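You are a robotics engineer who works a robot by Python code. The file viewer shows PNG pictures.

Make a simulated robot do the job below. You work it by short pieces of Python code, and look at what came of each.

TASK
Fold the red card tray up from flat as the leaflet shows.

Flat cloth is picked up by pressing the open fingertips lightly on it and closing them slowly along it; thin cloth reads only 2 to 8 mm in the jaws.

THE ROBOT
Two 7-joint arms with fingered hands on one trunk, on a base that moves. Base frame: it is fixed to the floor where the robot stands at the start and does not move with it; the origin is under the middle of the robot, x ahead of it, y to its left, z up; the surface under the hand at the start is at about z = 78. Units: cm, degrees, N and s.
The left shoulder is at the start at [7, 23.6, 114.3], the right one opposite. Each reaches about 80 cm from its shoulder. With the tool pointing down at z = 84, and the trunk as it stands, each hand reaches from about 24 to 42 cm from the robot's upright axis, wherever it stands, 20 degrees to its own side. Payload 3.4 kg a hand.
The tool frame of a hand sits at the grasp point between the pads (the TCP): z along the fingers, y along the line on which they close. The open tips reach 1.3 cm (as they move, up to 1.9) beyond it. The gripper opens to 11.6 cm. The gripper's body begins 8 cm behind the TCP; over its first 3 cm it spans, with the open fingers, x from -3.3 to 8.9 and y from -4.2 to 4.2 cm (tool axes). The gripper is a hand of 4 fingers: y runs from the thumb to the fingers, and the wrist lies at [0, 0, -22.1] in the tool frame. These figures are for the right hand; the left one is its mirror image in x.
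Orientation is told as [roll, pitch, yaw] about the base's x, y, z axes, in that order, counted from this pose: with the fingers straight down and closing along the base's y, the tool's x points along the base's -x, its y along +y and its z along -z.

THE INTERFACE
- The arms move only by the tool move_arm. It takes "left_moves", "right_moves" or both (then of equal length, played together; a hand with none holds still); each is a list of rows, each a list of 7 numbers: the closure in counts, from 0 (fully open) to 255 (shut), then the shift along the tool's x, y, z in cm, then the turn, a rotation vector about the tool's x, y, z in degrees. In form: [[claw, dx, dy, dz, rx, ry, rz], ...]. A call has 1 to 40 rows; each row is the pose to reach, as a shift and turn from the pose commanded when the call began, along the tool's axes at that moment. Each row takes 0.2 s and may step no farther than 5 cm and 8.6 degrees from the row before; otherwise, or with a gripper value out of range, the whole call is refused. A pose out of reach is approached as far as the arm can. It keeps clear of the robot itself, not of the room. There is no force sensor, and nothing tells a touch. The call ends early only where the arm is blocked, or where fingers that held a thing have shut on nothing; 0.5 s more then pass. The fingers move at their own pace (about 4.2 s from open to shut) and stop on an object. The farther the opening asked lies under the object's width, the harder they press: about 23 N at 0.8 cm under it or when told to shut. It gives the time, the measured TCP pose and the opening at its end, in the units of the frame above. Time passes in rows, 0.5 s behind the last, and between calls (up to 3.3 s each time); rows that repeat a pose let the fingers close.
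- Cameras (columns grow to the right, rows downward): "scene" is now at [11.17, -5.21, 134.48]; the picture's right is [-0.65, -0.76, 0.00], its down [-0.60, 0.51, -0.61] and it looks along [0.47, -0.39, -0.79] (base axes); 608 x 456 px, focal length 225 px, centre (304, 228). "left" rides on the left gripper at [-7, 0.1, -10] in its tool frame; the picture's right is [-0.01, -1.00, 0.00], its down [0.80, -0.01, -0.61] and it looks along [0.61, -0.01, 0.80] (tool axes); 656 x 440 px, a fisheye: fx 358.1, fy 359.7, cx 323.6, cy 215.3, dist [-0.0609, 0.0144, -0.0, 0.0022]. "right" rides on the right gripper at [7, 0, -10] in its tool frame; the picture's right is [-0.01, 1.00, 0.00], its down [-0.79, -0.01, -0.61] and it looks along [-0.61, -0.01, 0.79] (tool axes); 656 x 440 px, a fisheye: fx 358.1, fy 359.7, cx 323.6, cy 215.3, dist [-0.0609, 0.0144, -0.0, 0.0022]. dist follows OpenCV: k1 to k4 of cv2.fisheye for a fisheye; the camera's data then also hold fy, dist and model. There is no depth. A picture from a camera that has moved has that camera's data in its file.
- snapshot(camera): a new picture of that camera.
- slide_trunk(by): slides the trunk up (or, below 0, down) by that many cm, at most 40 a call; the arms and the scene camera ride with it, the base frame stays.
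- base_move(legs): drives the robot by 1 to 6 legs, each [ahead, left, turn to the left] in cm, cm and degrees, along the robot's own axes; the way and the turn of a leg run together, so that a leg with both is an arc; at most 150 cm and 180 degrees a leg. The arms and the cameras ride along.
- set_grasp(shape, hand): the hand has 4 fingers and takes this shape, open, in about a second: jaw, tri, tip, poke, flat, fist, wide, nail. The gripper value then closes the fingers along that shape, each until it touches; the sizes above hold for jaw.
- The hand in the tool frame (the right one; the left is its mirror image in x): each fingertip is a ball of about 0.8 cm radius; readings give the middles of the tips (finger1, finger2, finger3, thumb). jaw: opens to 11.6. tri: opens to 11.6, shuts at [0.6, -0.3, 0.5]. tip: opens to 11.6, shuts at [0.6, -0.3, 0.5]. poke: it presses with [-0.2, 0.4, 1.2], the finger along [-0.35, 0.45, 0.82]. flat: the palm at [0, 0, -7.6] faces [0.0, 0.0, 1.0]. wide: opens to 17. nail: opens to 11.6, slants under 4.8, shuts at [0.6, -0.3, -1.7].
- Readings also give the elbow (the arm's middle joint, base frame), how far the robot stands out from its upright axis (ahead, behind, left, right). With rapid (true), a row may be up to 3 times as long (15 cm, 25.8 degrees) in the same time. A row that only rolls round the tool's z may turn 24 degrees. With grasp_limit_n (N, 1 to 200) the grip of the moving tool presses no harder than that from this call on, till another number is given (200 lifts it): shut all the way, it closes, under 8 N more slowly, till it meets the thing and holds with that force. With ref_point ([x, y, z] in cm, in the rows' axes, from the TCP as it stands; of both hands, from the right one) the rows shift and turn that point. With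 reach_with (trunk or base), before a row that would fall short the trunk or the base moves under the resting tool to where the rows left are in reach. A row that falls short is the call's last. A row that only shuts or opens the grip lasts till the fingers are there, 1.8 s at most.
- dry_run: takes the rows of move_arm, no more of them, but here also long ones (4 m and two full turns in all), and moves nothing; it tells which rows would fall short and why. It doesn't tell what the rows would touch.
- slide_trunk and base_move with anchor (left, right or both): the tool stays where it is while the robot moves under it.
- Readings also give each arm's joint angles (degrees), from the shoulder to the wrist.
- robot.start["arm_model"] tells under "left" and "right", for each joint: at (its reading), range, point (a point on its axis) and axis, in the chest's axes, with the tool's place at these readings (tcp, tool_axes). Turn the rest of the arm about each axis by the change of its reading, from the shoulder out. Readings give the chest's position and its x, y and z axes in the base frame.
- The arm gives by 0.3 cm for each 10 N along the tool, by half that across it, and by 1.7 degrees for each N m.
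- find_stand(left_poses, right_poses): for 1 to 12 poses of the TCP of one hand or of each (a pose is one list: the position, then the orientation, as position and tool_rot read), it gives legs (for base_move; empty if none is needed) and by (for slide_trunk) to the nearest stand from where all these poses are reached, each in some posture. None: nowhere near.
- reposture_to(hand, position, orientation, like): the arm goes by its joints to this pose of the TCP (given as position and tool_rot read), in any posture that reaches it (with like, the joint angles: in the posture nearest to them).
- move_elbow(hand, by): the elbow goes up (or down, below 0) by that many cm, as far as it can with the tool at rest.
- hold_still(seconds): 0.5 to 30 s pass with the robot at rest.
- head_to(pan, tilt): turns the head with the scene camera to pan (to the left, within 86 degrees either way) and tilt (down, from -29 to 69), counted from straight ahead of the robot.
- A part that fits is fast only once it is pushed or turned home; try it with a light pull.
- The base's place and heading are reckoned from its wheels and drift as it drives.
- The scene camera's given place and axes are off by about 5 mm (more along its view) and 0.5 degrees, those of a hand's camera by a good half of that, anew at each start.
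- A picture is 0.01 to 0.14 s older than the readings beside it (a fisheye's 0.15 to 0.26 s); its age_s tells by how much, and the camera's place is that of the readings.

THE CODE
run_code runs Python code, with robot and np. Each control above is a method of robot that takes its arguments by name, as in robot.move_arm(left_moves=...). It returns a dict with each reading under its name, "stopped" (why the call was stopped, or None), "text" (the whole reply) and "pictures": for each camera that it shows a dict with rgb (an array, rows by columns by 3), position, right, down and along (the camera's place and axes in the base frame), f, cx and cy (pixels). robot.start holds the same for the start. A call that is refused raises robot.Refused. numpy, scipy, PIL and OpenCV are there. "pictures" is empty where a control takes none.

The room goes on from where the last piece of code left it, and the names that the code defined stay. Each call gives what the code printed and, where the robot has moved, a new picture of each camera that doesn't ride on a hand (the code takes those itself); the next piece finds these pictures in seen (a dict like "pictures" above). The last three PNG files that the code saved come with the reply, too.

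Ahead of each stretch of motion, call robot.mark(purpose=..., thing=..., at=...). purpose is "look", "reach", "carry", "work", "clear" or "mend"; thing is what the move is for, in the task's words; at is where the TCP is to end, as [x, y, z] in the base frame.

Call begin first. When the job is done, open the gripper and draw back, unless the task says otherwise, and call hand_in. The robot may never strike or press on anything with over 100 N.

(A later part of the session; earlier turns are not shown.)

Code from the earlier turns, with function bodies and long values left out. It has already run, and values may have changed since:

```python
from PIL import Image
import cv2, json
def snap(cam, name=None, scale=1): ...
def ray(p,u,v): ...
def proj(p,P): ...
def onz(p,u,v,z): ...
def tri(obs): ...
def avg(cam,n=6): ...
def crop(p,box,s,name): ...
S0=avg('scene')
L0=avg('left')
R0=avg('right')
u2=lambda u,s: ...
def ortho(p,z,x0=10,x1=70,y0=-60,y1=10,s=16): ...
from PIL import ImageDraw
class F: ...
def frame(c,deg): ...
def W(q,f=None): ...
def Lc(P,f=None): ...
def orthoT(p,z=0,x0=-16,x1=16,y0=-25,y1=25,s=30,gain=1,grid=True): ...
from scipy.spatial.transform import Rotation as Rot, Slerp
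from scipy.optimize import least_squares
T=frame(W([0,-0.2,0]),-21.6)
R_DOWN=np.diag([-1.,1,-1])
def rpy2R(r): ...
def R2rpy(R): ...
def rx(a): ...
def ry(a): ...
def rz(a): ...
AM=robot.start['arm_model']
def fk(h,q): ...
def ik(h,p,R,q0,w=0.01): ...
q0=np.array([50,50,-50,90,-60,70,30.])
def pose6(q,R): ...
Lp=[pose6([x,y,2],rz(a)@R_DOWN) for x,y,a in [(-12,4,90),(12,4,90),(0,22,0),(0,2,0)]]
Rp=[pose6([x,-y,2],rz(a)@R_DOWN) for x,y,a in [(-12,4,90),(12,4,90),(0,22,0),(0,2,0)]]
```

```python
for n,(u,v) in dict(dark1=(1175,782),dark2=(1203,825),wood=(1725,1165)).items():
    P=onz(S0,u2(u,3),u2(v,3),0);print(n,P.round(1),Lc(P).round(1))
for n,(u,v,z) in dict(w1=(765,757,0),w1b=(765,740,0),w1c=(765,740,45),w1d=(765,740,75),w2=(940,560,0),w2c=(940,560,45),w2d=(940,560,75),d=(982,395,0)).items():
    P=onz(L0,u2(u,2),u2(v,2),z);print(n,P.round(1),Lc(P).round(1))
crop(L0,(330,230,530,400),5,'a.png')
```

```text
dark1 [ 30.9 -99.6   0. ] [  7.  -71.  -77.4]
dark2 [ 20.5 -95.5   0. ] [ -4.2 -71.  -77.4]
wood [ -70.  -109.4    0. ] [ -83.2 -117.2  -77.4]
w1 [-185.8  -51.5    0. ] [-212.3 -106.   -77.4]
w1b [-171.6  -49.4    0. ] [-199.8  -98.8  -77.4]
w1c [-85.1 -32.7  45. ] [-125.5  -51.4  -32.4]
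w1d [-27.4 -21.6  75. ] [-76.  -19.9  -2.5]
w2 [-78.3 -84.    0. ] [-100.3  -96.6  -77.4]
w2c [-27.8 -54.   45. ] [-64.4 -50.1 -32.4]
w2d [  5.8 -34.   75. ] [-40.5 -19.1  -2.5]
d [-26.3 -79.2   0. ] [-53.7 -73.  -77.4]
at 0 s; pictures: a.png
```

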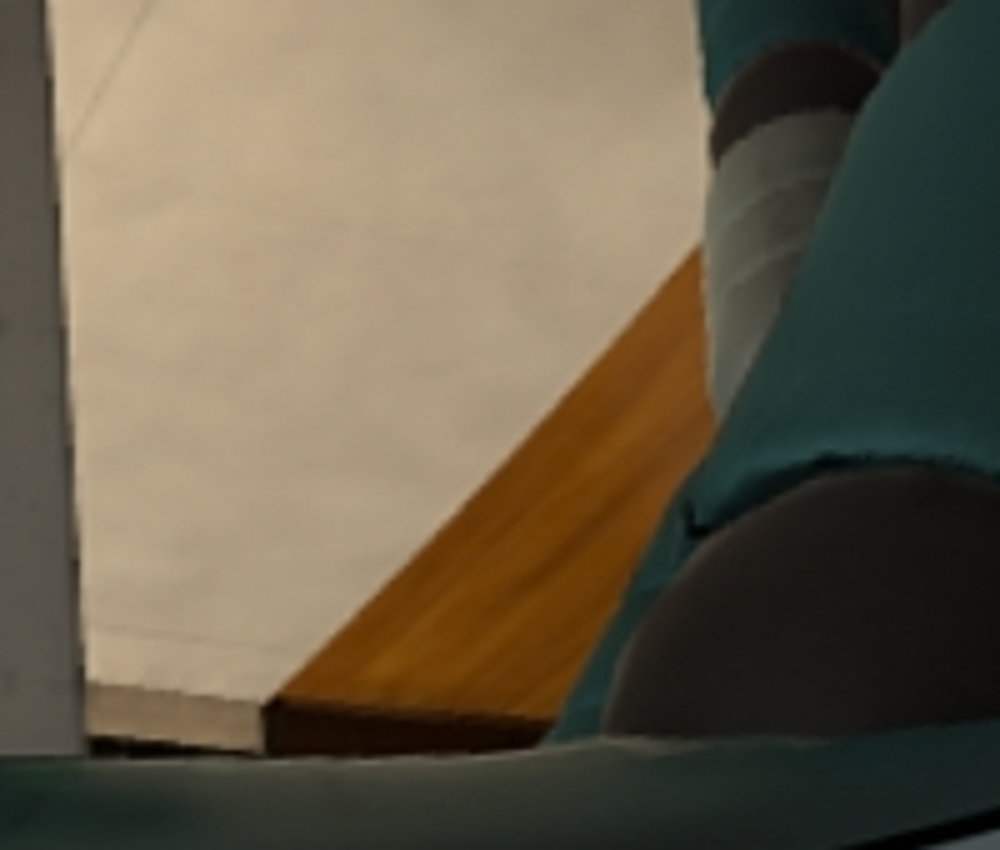

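```python
robot.mark(purpose='reach',thing='red card tray',at=[50.5,-37.9,106.5])
r=robot.base_move(legs=[[13.2,-13.2,-21.5]]); print(r['text'])
r=robot.head_to(pan=0,tilt=55); print(r['text']); ST=r
S1=avg('scene');L1=avg('left');R1=avg('right')
crop(S1,(0,0,608,456),3,'a.png');crop(L1,(0,0,656,440),2,'b.png');crop(R1,(0,0,656,440),2,'c.png')
```

```text
clock: 2.4
left_position: [50.8, -37.49, 106.5]
left_tool_rot: [0.2, 0.1, -21.3]
left_finger_gap: 11.59
left_shape: jaw
left_fingertips: [[-1.88, 6.56, 0.53], [1.88, 6.6, 0.52], [1.87, -6.68, 0.47], [-1.89, -6.62, 0.44]]
left_joint angles: [97.3, -1.1, -72.0, 70.1, -89.0, 109.3, -17.4]
left_elbow: [49.91, -8.68, 118.86]
right_position: [22.88, -70.36, 103.87]
right_tool_rot: [0.0, 0.1, -21.6]
right_finger_gap: 11.61
right_shape: jaw
right_fingertips: [[1.94, 6.54, 0.46], [-1.9, 6.55, 0.49], [-1.91, -6.65, 0.48], [1.88, -6.59, 0.54]]
right_joint angles: [20.9, 140.3, -31.2, 115.8, -47.2, 71.5, 85.2]
right_elbow: [-2.78, -55.26, 134.0]
trunk travel left (down, up): [-65.0, 29.0]
robot x, y, heading: [10.44, -15.44, -21.4]
stands out: [55.1, 26.3, 29.3, 54.6]
chest position: [10.87, -15.26, 114.27]
chest axes: [[0.9314, -0.3639, -0.0022], [0.3639, 0.9314, 0.0019], [0.0014, -0.0026, 1.0]]
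head pan, tilt: [-40.2, 52.2]
clock: 3.9
left_position: [50.78, -37.46, 106.52]
left_tool_rot: [0.2, 0.1, -21.3]
left_finger_gap: 11.59
left_shape: jaw
left_fingertips: [[-1.88, 6.56, 0.53], [1.88, 6.6, 0.52], [1.87, -6.68, 0.47], [-1.89, -6.62, 0.44]]
left_joint angles: [97.3, -1.0, -71.9, 70.2, -89.0, 109.3, -17.4]
left_elbow: [49.91, -8.68, 118.86]
right_position: [22.9, -70.34, 103.89]
right_tool_rot: [0.0, 0.1, -21.6]
right_finger_gap: 11.61
right_shape: jaw
right_fingertips: [[1.94, 6.54, 0.46], [-1.9, 6.55, 0.49], [-1.91, -6.65, 0.48], [1.88, -6.59, 0.54]]
right_joint angles: [20.9, 140.3, -31.2, 115.8, -47.2, 71.5, 85.2]
right_elbow: [-2.78, -55.26, 134.0]
trunk travel left (down, up): [-65.0, 29.0]
robot x, y, heading: [10.44, -15.44, -21.4]
stands out: [55.1, 26.3, 29.3, 54.6]
chest position: [10.87, -15.24, 114.28]
chest axes: [[0.9314, -0.3639, -0.0021], [0.364, 0.9314, 0.0017], [0.0014, -0.0023, 1.0]]
head pan, tilt: [-0.1, 54.9]
at 4 s; pictures: scene, a.png, b.png, c.png
```

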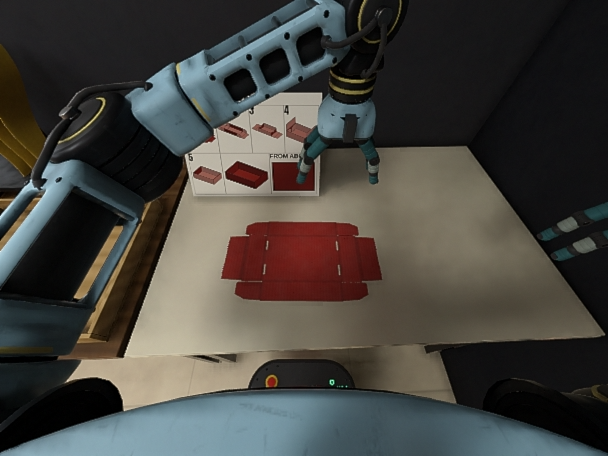

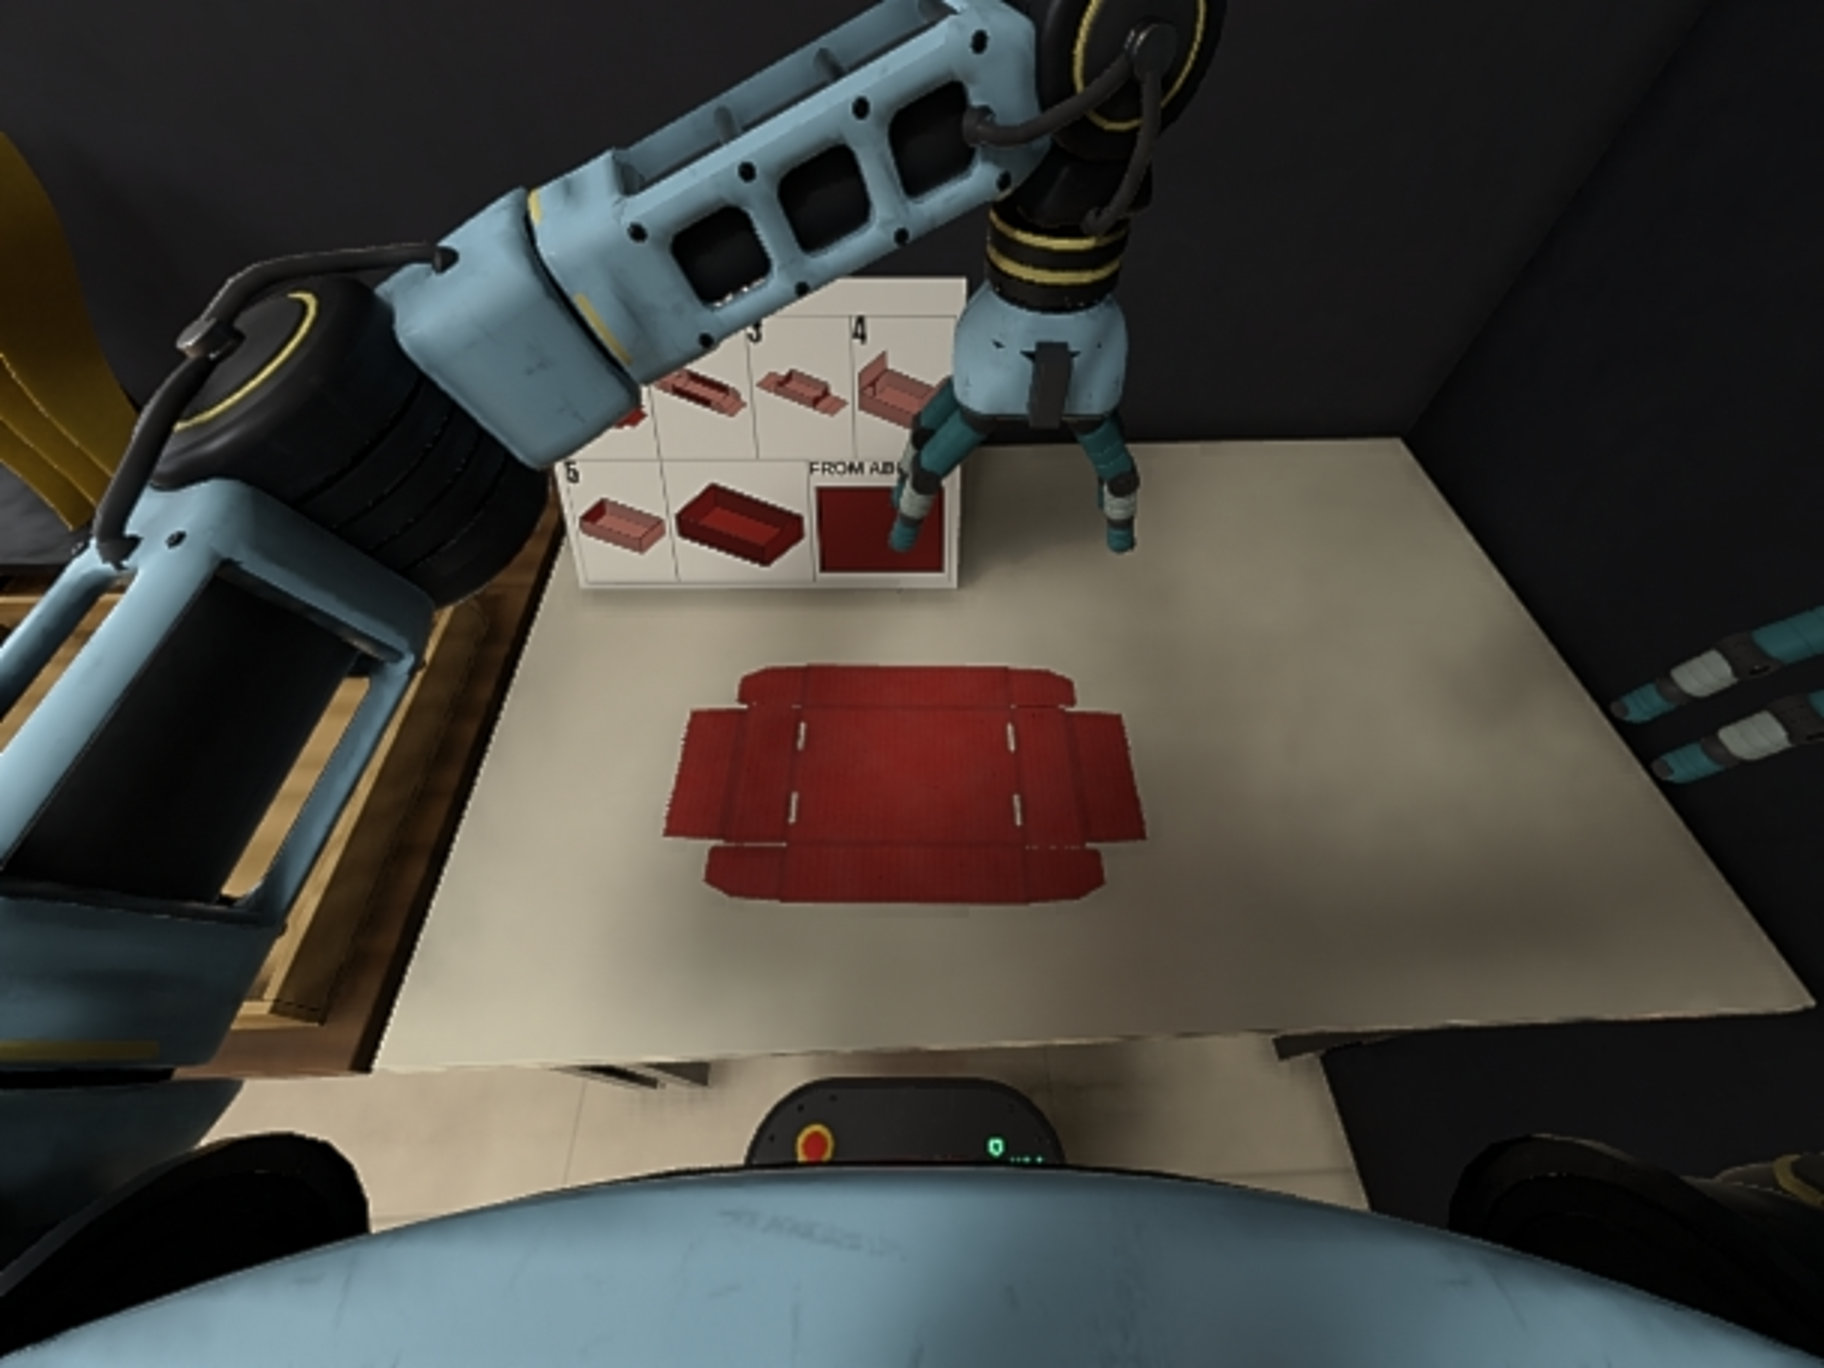

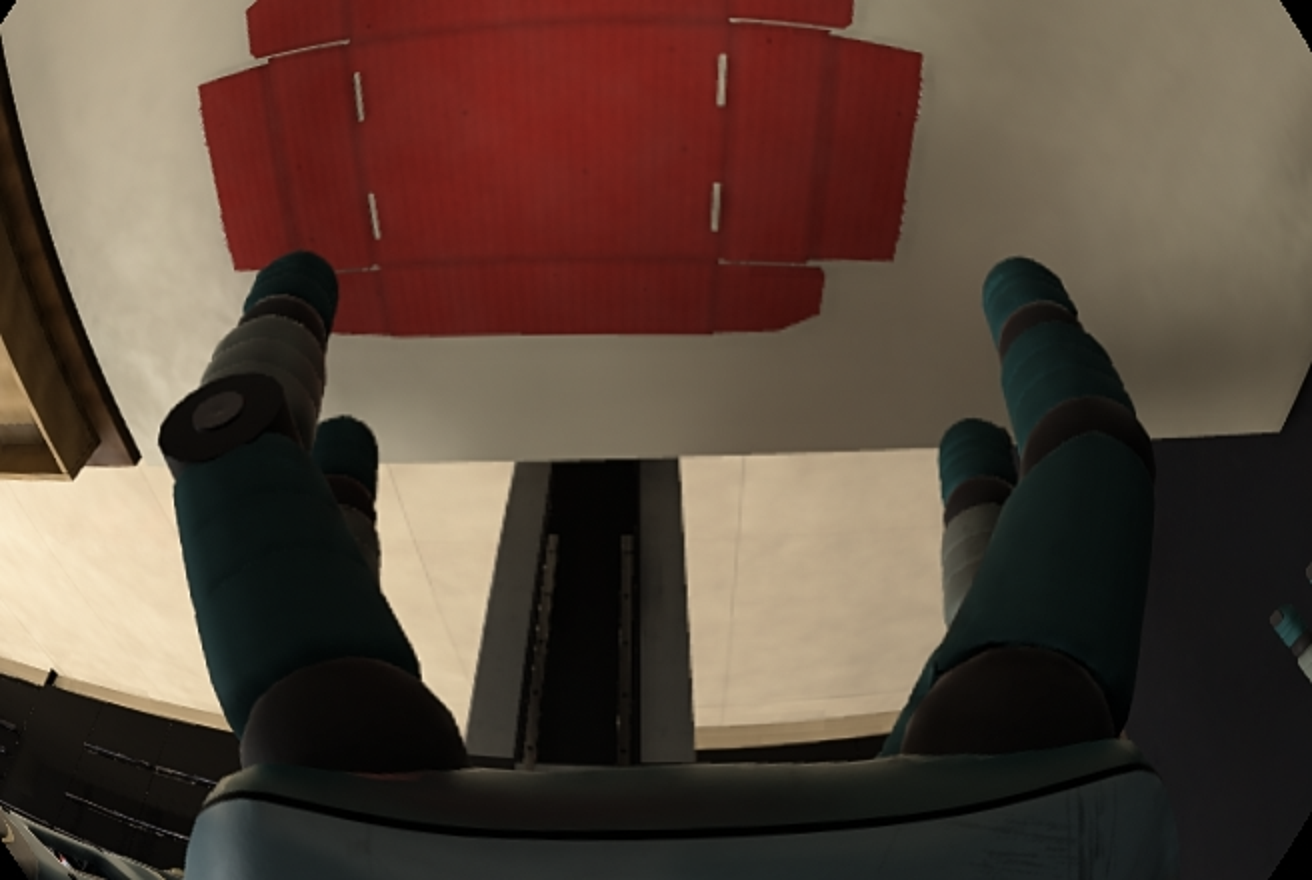

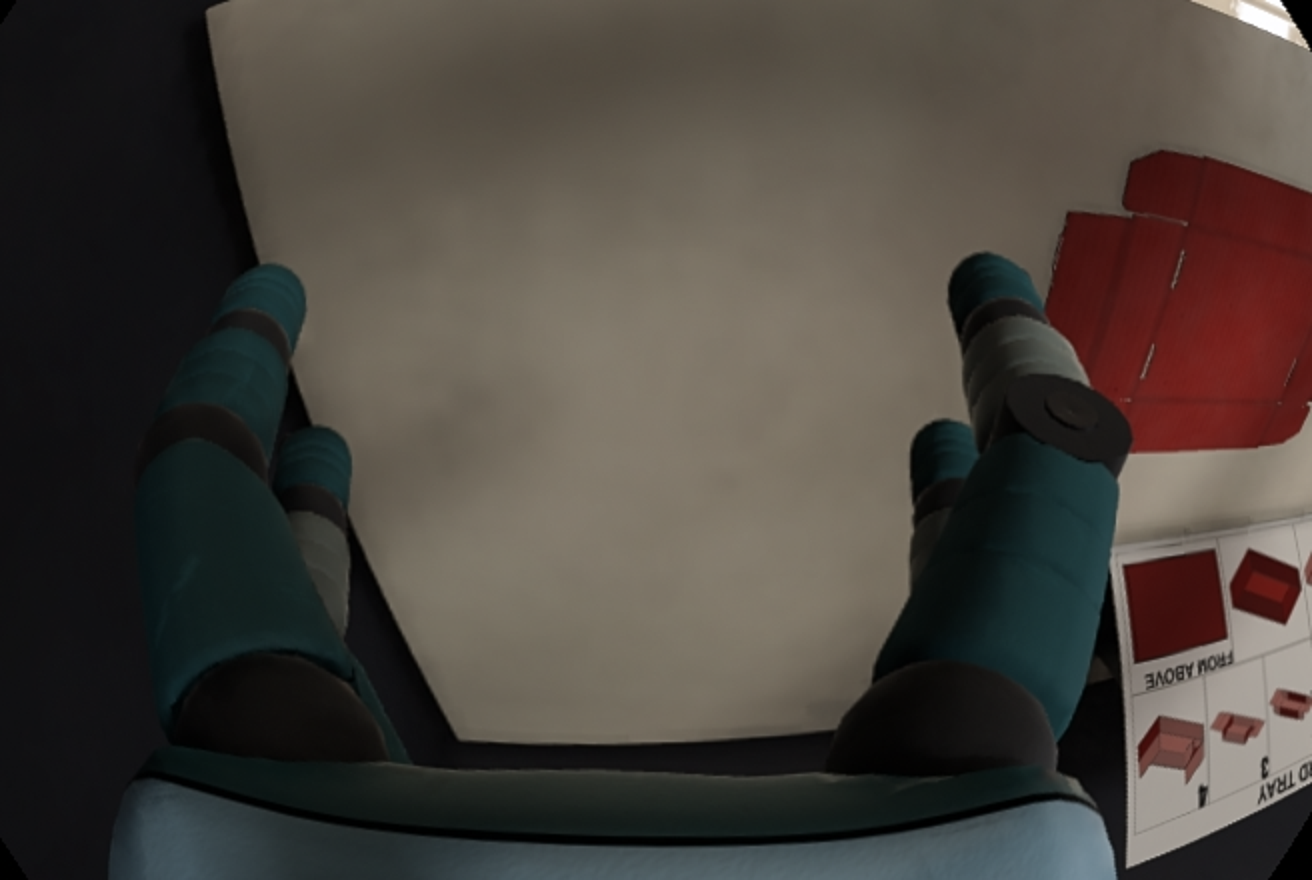

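```python
crop(S1,(180,85,330,200),9,'a.png')
p=dict(R1);p['rgb']=np.clip(R1['rgb']*1.8,0,255).astype(np.uint8)
crop(p,(506,65,656,235),7,'b.png')
orthoT(L1,gain=1.3).save('c.png')
```

```text
at 4 s; pictures: a.png, b.png, c.png
```

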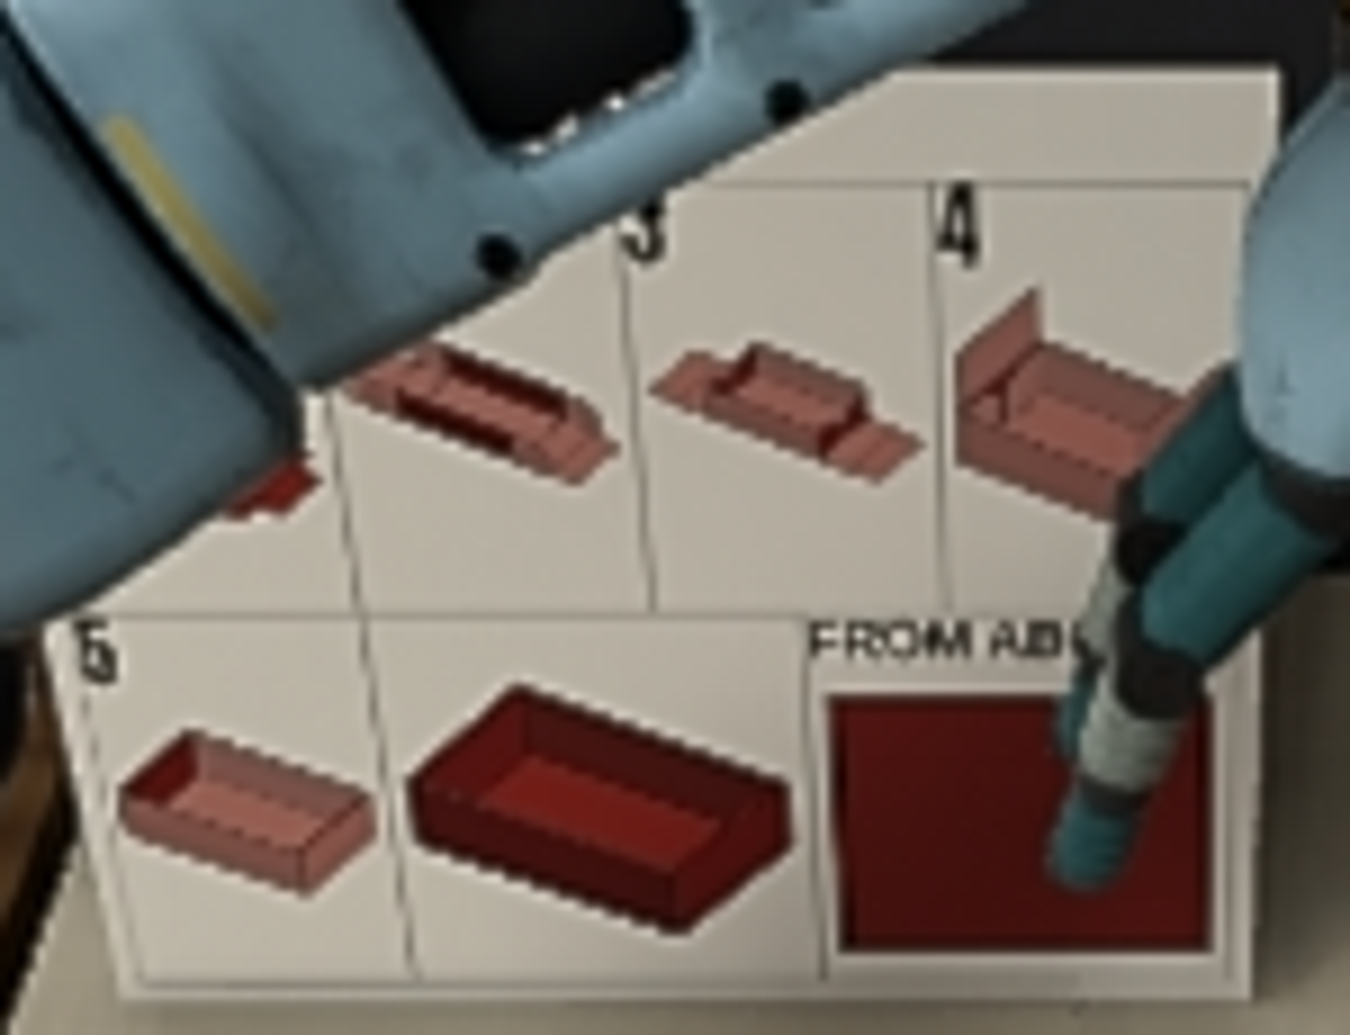

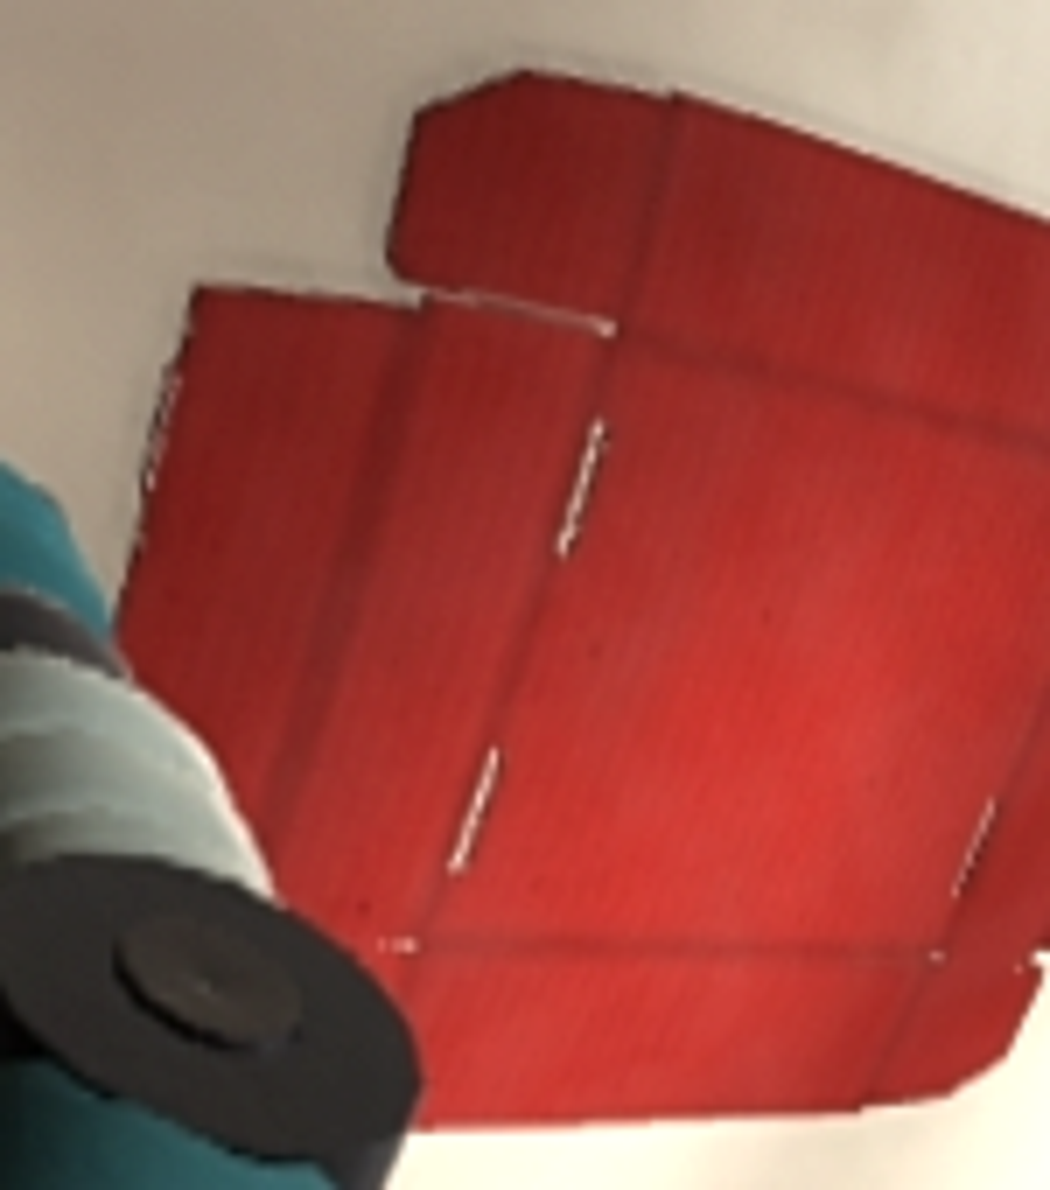

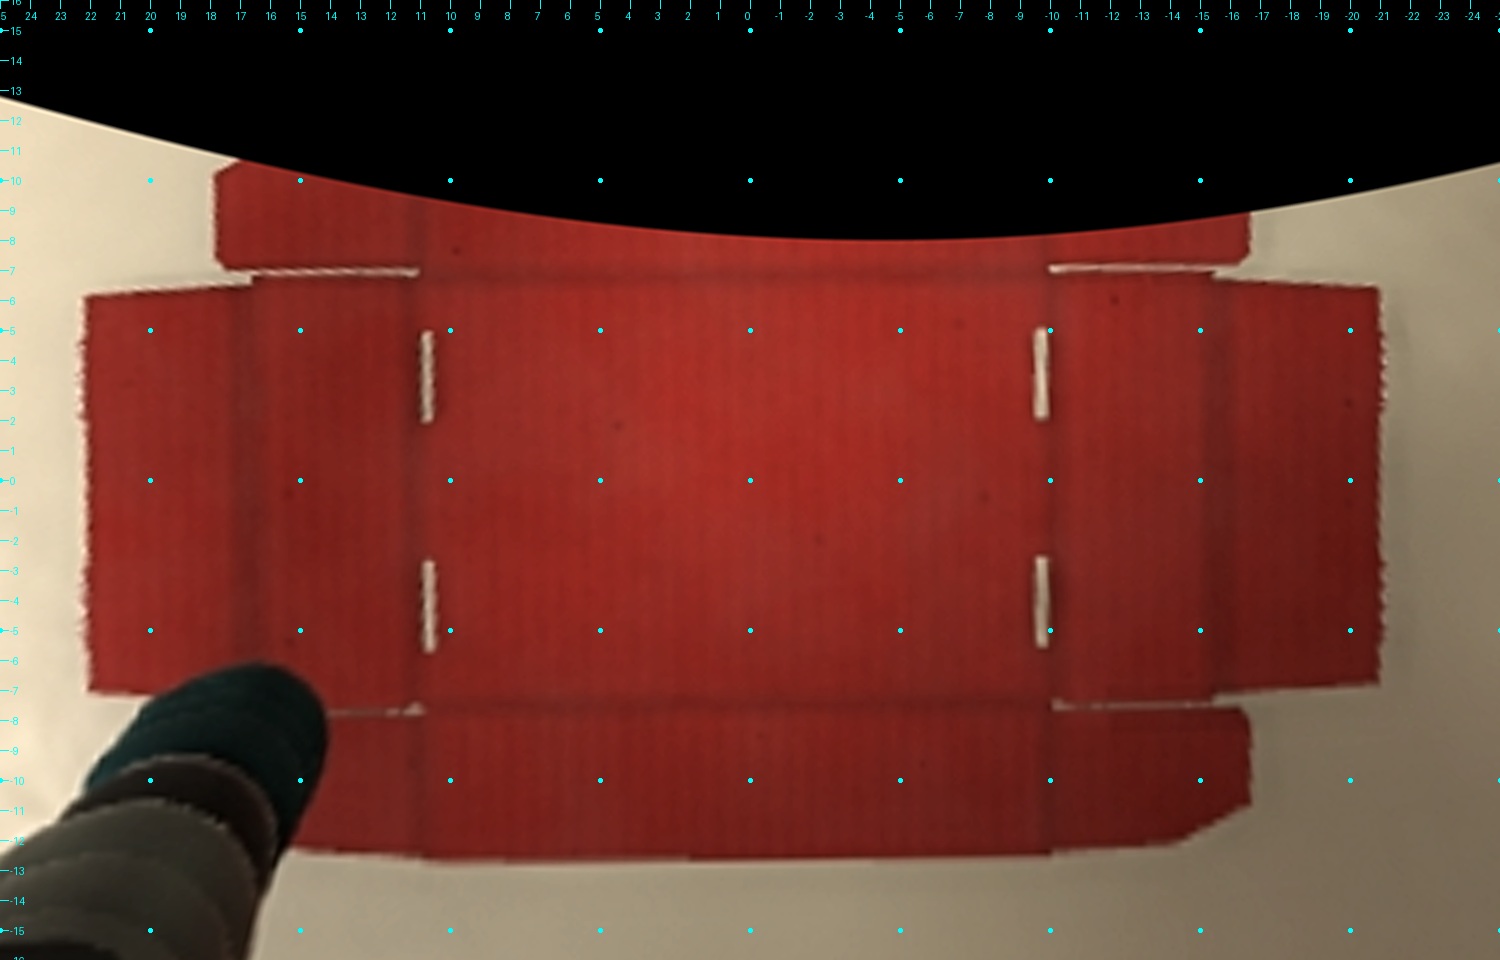

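```python
T=frame(W([-0.3,0.55,0]),-21.3)
HN=('left','right')
def meas(h,r=None):
    r=r or ST
    return Lc(r[h+'_position']), T.R.T@rpy2R(r[h+'_tool_rot'])
CMDW={}; CL={'left':0,'right':0}
def sync(h): CMDW[h]=(np.array(ST[h+'_position'],float),rpy2R(ST[h+'_tool_rot']))
def cmd(h): return Lc(CMDW[h][0]),T.R.T@CMDW[h][1]
for h in HN: sync(h)
def tips(h,r=None):
    r=r or ST; p,R=meas(h,r); return np.array(r[h+'_fingertips'])@R.T+p
def rows_of(h,path):
    p0,R0=cmd(h)
    return [[float(round(c))]+[float(v) for v in np.r_[R0.T@(np.asarray(p)-p0),Rot.from_matrix(R0.T@R).as_rotvec(degrees=True)]] for p,R,c in path]
def ease(n):
    t=np.arange(1,n+1)/n; return 0.5*t+0.5*(3*t**2-2*t**3)
def seg(a,b,n,e=True):
    s=ease(n) if e else np.arange(1,n+1)/n
    sl=Slerp([0,1],Rot.from_matrix([a[1],b[1]]))
    return [(np.asarray(a[0])*(1-t)+np.asarray(b[0])*t,sl(min(t,1)).as_matrix(),a[2]*(1-t)+b[2]*t) for t in s]
def here(h): p,R=cmd(h); return (p,R,CL[h])
def report():
    for h in HN:
        p,R=meas(h); pc,Rc=cmd(h)
        print(h,'at',p.round(2),'err',(p-pc).round(2),'rot err',Rot.from_matrix(R@Rc.T).as_rotvec(degrees=True).round(1),'gap',ST[h+'_finger_gap'],'q',ST[h+'_joint angles'])
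        print('   tips tool',ST[h+'_fingertips'],'\n   tips tray',tips(h).round(2).tolist())
    print('clock',ST['clock'],'stopped',ST['stopped'],'trunk',ST['trunk travel left (down, up)'])
def mk(L,R):
    n=max(len(L or []),len(R or [])); kw={}
    if L: L=L+[L[-1]]*(n-len(L)); kw['left_moves']=rows_of('left',L)
    if R: R=R+[R[-1]]*(n-len(R)); kw['right_moves']=rows_of('right',R)
    return kw
def dry(L=None,R=None): print(robot.dry_run(**mk(L,R))['text'])
def go(L=None,R=None,quiet=False,**k):
    global ST
    ST=robot.move_arm(**mk(L,R),**k)
    for h,P in (('left',L),('right',R)):
        if P:
            CMDW[h]=(W(P[-1][0]),T.R@P[-1][1]); CL[h]=P[-1][2]
    if ST['stopped']: print('STOPPED',ST['text'])
    if not quiet: report()
    return ST
def Y(a): return rz(a)@R_DOWN
robot.mark(purpose='reach',thing='near long wall of the red card tray',at=list(W([-12,-3,6])))
ST=robot.set_grasp(shape='nail',hand='right'); print(ST['text'])
PL=seg(here('left'),([0,6,8],Y(90),150),16)
PR=seg(here('right'),([-12,-4,6],Y(90),170),16)
dry(PL,PR)
```

```text
clock: 4.8
left_position: [50.78, -37.46, 106.52]
left_tool_rot: [0.2, 0.1, -21.3]
left_finger_gap: 11.59
left_shape: jaw
left_fingertips: [[-1.88, 6.56, 0.53], [1.88, 6.6, 0.52], [1.87, -6.68, 0.47], [-1.89, -6.62, 0.44]]
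left_joint angles: [97.3, -1.0, -71.9, 70.2, -89.0, 109.3, -17.4]
left_elbow: [49.91, -8.68, 118.86]
right_position: [22.9, -70.34, 103.89]
right_tool_rot: [0.0, 0.1, -21.6]
right_finger_gap: 11.61
right_shape: nail
right_fingertips: [[1.94, 6.54, 0.46], [-1.9, 6.55, 0.49], [-1.91, -6.65, 0.48], [1.88, -6.59, 0.54]]
right_joint angles: [20.9, 140.3, -31.2, 115.8, -47.2, 71.5, 85.2]
right_elbow: [-2.78, -55.26, 134.0]
trunk travel left (down, up): [-65.0, 29.0]
robot x, y, heading: [10.44, -15.44, -21.4]
stands out: [55.1, 26.3, 29.3, 54.6]
chest position: [10.87, -15.24, 114.28]
chest axes: [[0.9314, -0.3639, -0.0021], [0.364, 0.9314, 0.0017], [0.0014, -0.0023, 1.0]]
head pan, tilt: [-0.1, 54.9]
right hand would fall short: row 14, 15, 16 (row 14: joint 1, 2 at its end (1 is at the shoulder); short by 2.4 cm and 4.0 degrees; another posture of the arm reaches the last pose; with reach_with the robot looks for a place from which the rows are in reach)
left fingertips at the last pose, as now bent (base frame): [[47.1, -20.6, 84.9], [45.7, -24.2, 84.9], [58.0, -29.0, 84.9], [59.4, -25.4, 84.9]]
right fingertips at the last pose, as now bent (base frame): [[30.8, -29.1, 83.0], [32.2, -25.6, 83.0], [44.5, -30.3, 83.1], [43.1, -33.9, 83.1]]
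at 5 s; pictures: scene
```

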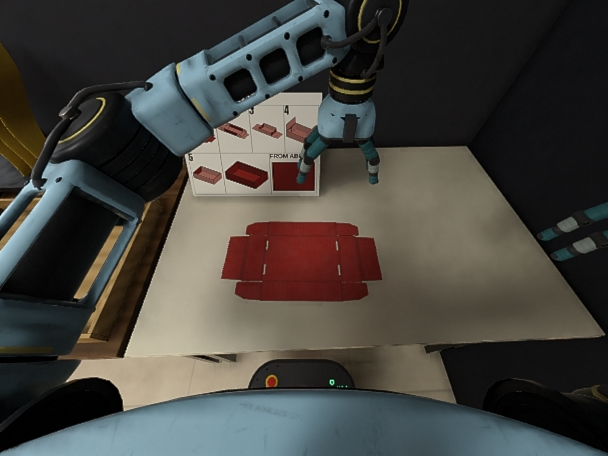

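```python
def toChest(p,R):
    C=np.array(ST['chest axes']); o=np.array(ST['chest position'])
    return C@(W(p)-o), C@T.R@R
def ikT(h,p,R,q0,w=0.01):
    a,B=toChest(p,R); return ik(h,a,B,np.array(q0,float),w)
for p in ([-12,-24,16],[-12,-4,2],[12,-4,2],[0,-22,2]):
  for q0 in ([55,55,-75,110,-110,85,30],[55,55,75,110,110,85,30]):
    q,e=ikT('right',p,Y(90),q0); print(p,q.round(),round(e,2),fk('right',q)[2][3].round())
```

```text
[-12, -24, 16] [ 66.  76. -62. 141. -89.  97.  63.] 0.91 [ 15. -49.  -2.]
[-12, -24, 16] [167.  30. 144. 141. 161. -16. 156.] 14.78 [ 14. -38.  22.]
[-12, -4, 2] [  49.   28.  -79.  122. -126.  100.   87.] 0.02 [ 26. -34. -16.]
[-12, -4, 2] [167. 144. 116. 141. 161.  92.  67.] 16.41 [  3. -37. -23.]
[12, -4, 2] [  67.    9.  -76.   59. -115.   87.   48.] 0.04 [ 32. -25. -10.]
[12, -4, 2] [167.  71. 144. 135. 128.  -1. 169.] 36.47 [ 11. -50.   7.]
[0, -22, 2] [  55.   55.  -72.  110. -112.   86.   53.] 0.01 [ 22. -44.  -9.]
[0, -22, 2] [167.  47. 144. 138. 139.  -6. 169.] 19.85 [ 13. -45.  16.]
at 5 s; pictures: none, as the robot has not moved
```

```python
tp=[-8,-20,14]
q,e=ikT('right',tp,Y(90),[55,55,-75,115,-110,90,60]); print(q.round(),e)
p6=pose6(tp,Y(90))
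robot.mark(purpose='reach',thing='near long wall of the red card tray',at=[float(v) for v in W([-12,-4,6])])
ST=robot.reposture_to(hand='right',position=p6[:3],orientation=p6[3:],like=[float(v) for v in q])
CMDW['right']=(W(tp),T.R@Y(90)); report()
PL=seg(here('left'),([0,7,8],Y(90),130),15)
PR=seg(here('right'),([-12,-4,5],Y(90),165),15)
dry(PL,PR)
R2=avg('right',3); crop(R2,(0,0,656,440),2,'a.png'); orthoT(R2,gain=1.3).save('b.png')
```

```text
[ 64.  63. -65. 134. -97.  99.  68.] 0.00857308805934288
left at [ 2.86 -6.39 29.07] err [0.01 0.   0.  ] rot err [0. 0. 0.] gap 11.59 q [97.4, -1.1, -71.9, 70.2, -88.9, 109.4, -17.3]
   tips tool [[-1.88, 6.56, 0.53], [1.88, 6.6, 0.52], [1.87, -6.68, 0.47], [-1.89, -6.62, 0.44]] 
   tips tray [[4.74, 0.17, 28.56], [0.98, 0.21, 28.58], [0.99, -13.07, 28.58], [4.75, -13.01, 28.6]]
right at [ -7.94 -20.    13.93] err [ 0.06  0.   -0.07] rot err [ 0.2  0.2 -0.1] gap 11.61 q [63.3, 62.4, -63.4, 134.5, -96.9, 100.1, 68.7]
   tips tool [[1.94, 6.54, 0.46], [-1.9, 6.55, 0.49], [-1.91, -6.65, 0.48], [1.88, -6.59, 0.54]] 
   tips tray [[-14.48, -21.92, 13.49], [-14.49, -18.08, 13.47], [-1.29, -18.1, 13.43], [-1.35, -21.89, 13.36]]
clock 7.9 stopped None trunk [-65.0, 29.0]
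every row is in reach
left fingertips at the last pose, as now bent (base frame): [[47.4, -19.7, 84.9], [46.1, -23.2, 84.9], [58.4, -28.0, 85.0], [59.7, -24.5, 84.9]]
right fingertips at the last pose, as now bent (base frame): [[31.0, -29.2, 81.9], [32.4, -25.7, 81.9], [44.7, -30.5, 81.9], [43.3, -34.0, 81.9]]
at 8 s; pictures: scene, a.png, b.png
```

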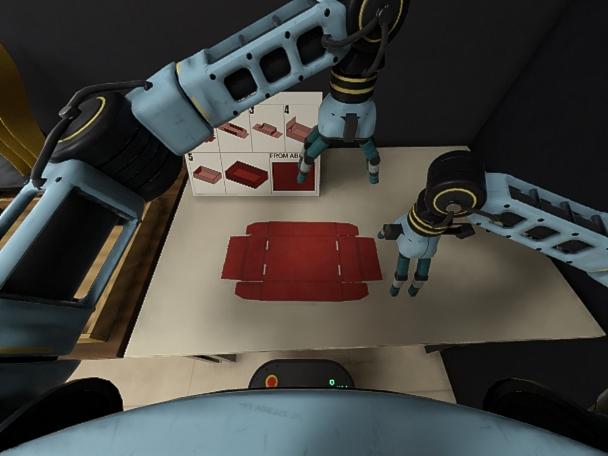

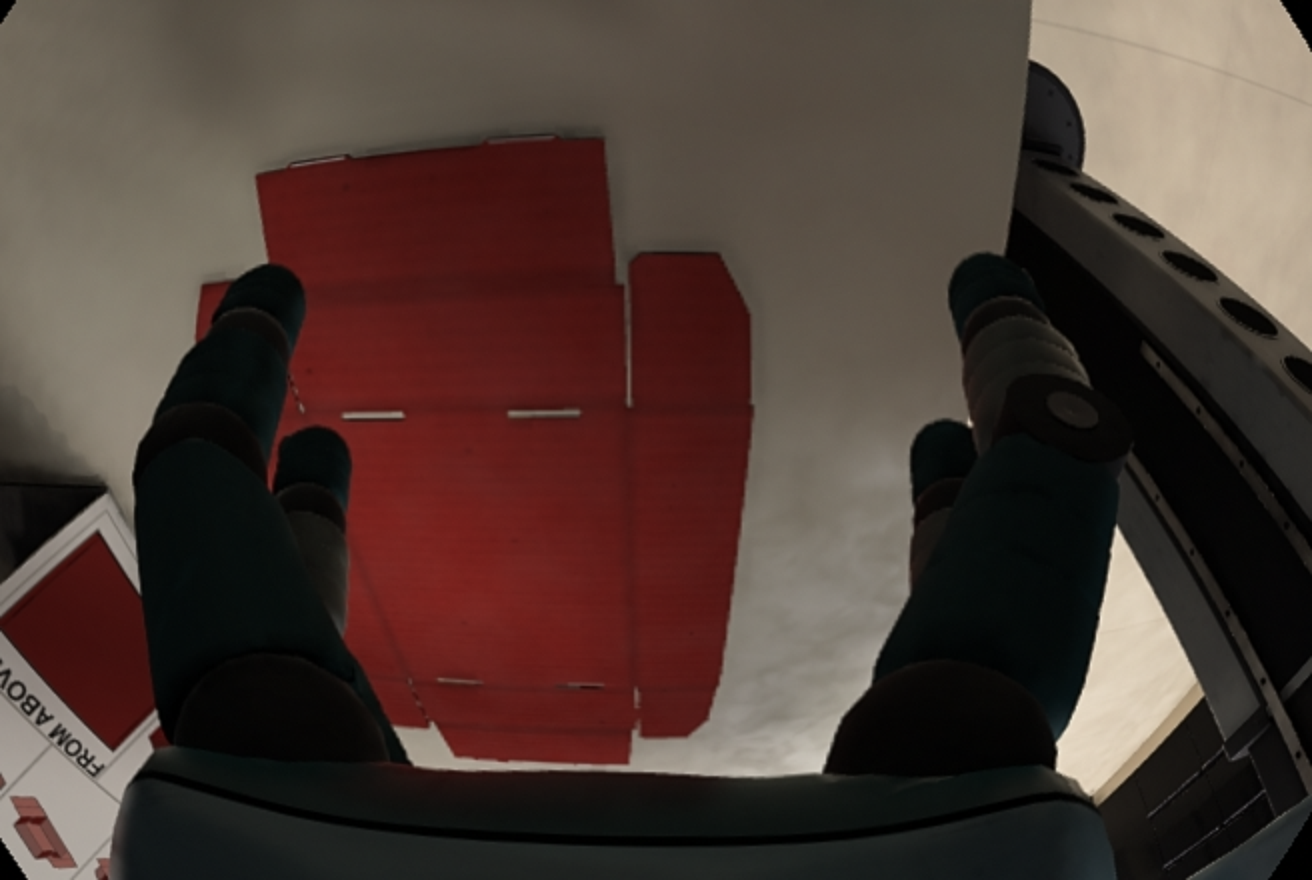

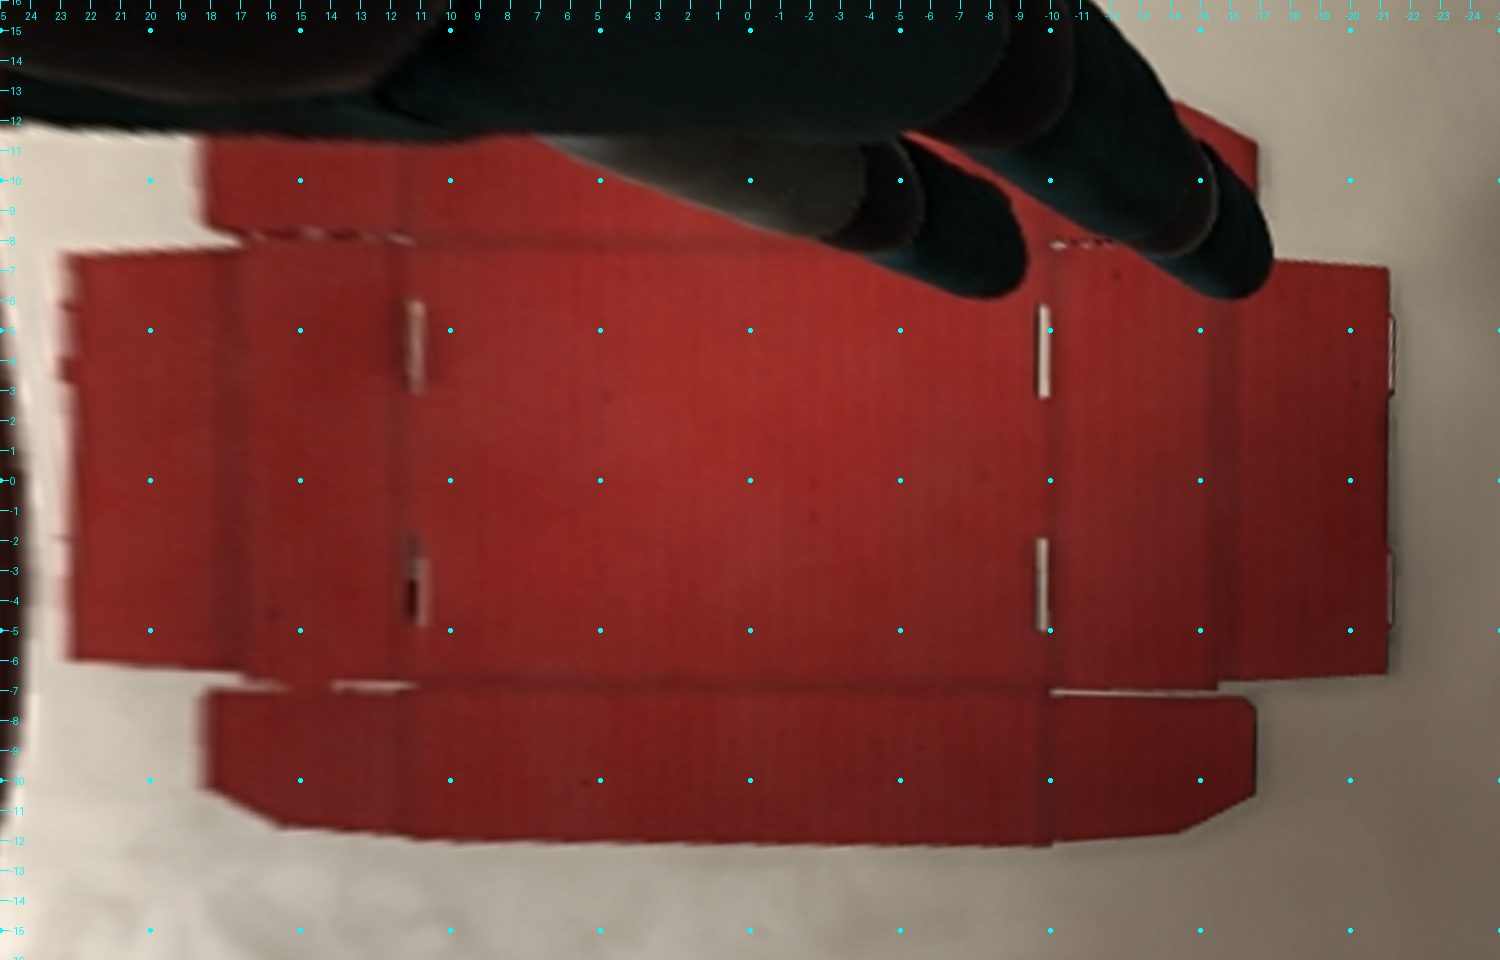

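```python
ST2=ST
go(PL,PR); ST3=ST
R3=avg('right',4);L3=avg('left',4);S3=avg('scene',4)
def br(p,g=0.7):
    q=dict(p); q['rgb']=(255*(p['rgb']/255.)**g).astype(np.uint8); return q
crop(br(R3),(0,0,656,440),2,'a.png');crop(br(L3),(0,0,656,440),2,'b.png');crop(br(S3),(200,150,420,330),6,'c.png')
```

```text
left at [-0.19  7.02  8.02] err [-0.19  0.02  0.02] rot err [-0.3  0.  -0.1] gap 5.62 q [83.4, 32.1, -94.5, 106.2, -97.7, 83.6, 74.7]
   tips tool [[-1.87, 3.54, 0.38], [1.94, 3.6, 0.45], [1.88, -3.58, 0.37], [-1.86, -3.68, 0.36]] 
   tips tray [[-3.73, 8.9, 7.63], [-3.8, 5.09, 7.58], [3.38, 5.14, 7.66], [3.49, 8.87, 7.65]]
right at [-12.11  -3.91   4.96] err [-0.11  0.09 -0.04] rot err [ 0.2  0.2 -0.1] gap 4.13 q [56.9, 28.0, -81.0, 124.3, -118.3, 99.7, 91.4]
   tips tool [[1.9, 2.58, -1.51], [-1.95, 2.57, -1.49], [-1.88, -2.55, -1.5], [1.84, -2.67, -1.54]] 
   tips tray [[-14.68, -5.81, 6.47], [-14.67, -1.96, 6.47], [-9.55, -2.04, 6.46], [-9.43, -5.76, 6.48]]
clock 12.3 stopped None trunk [-65.0, 29.0]
at 12 s; pictures: scene, a.png, b.png, c.png
```

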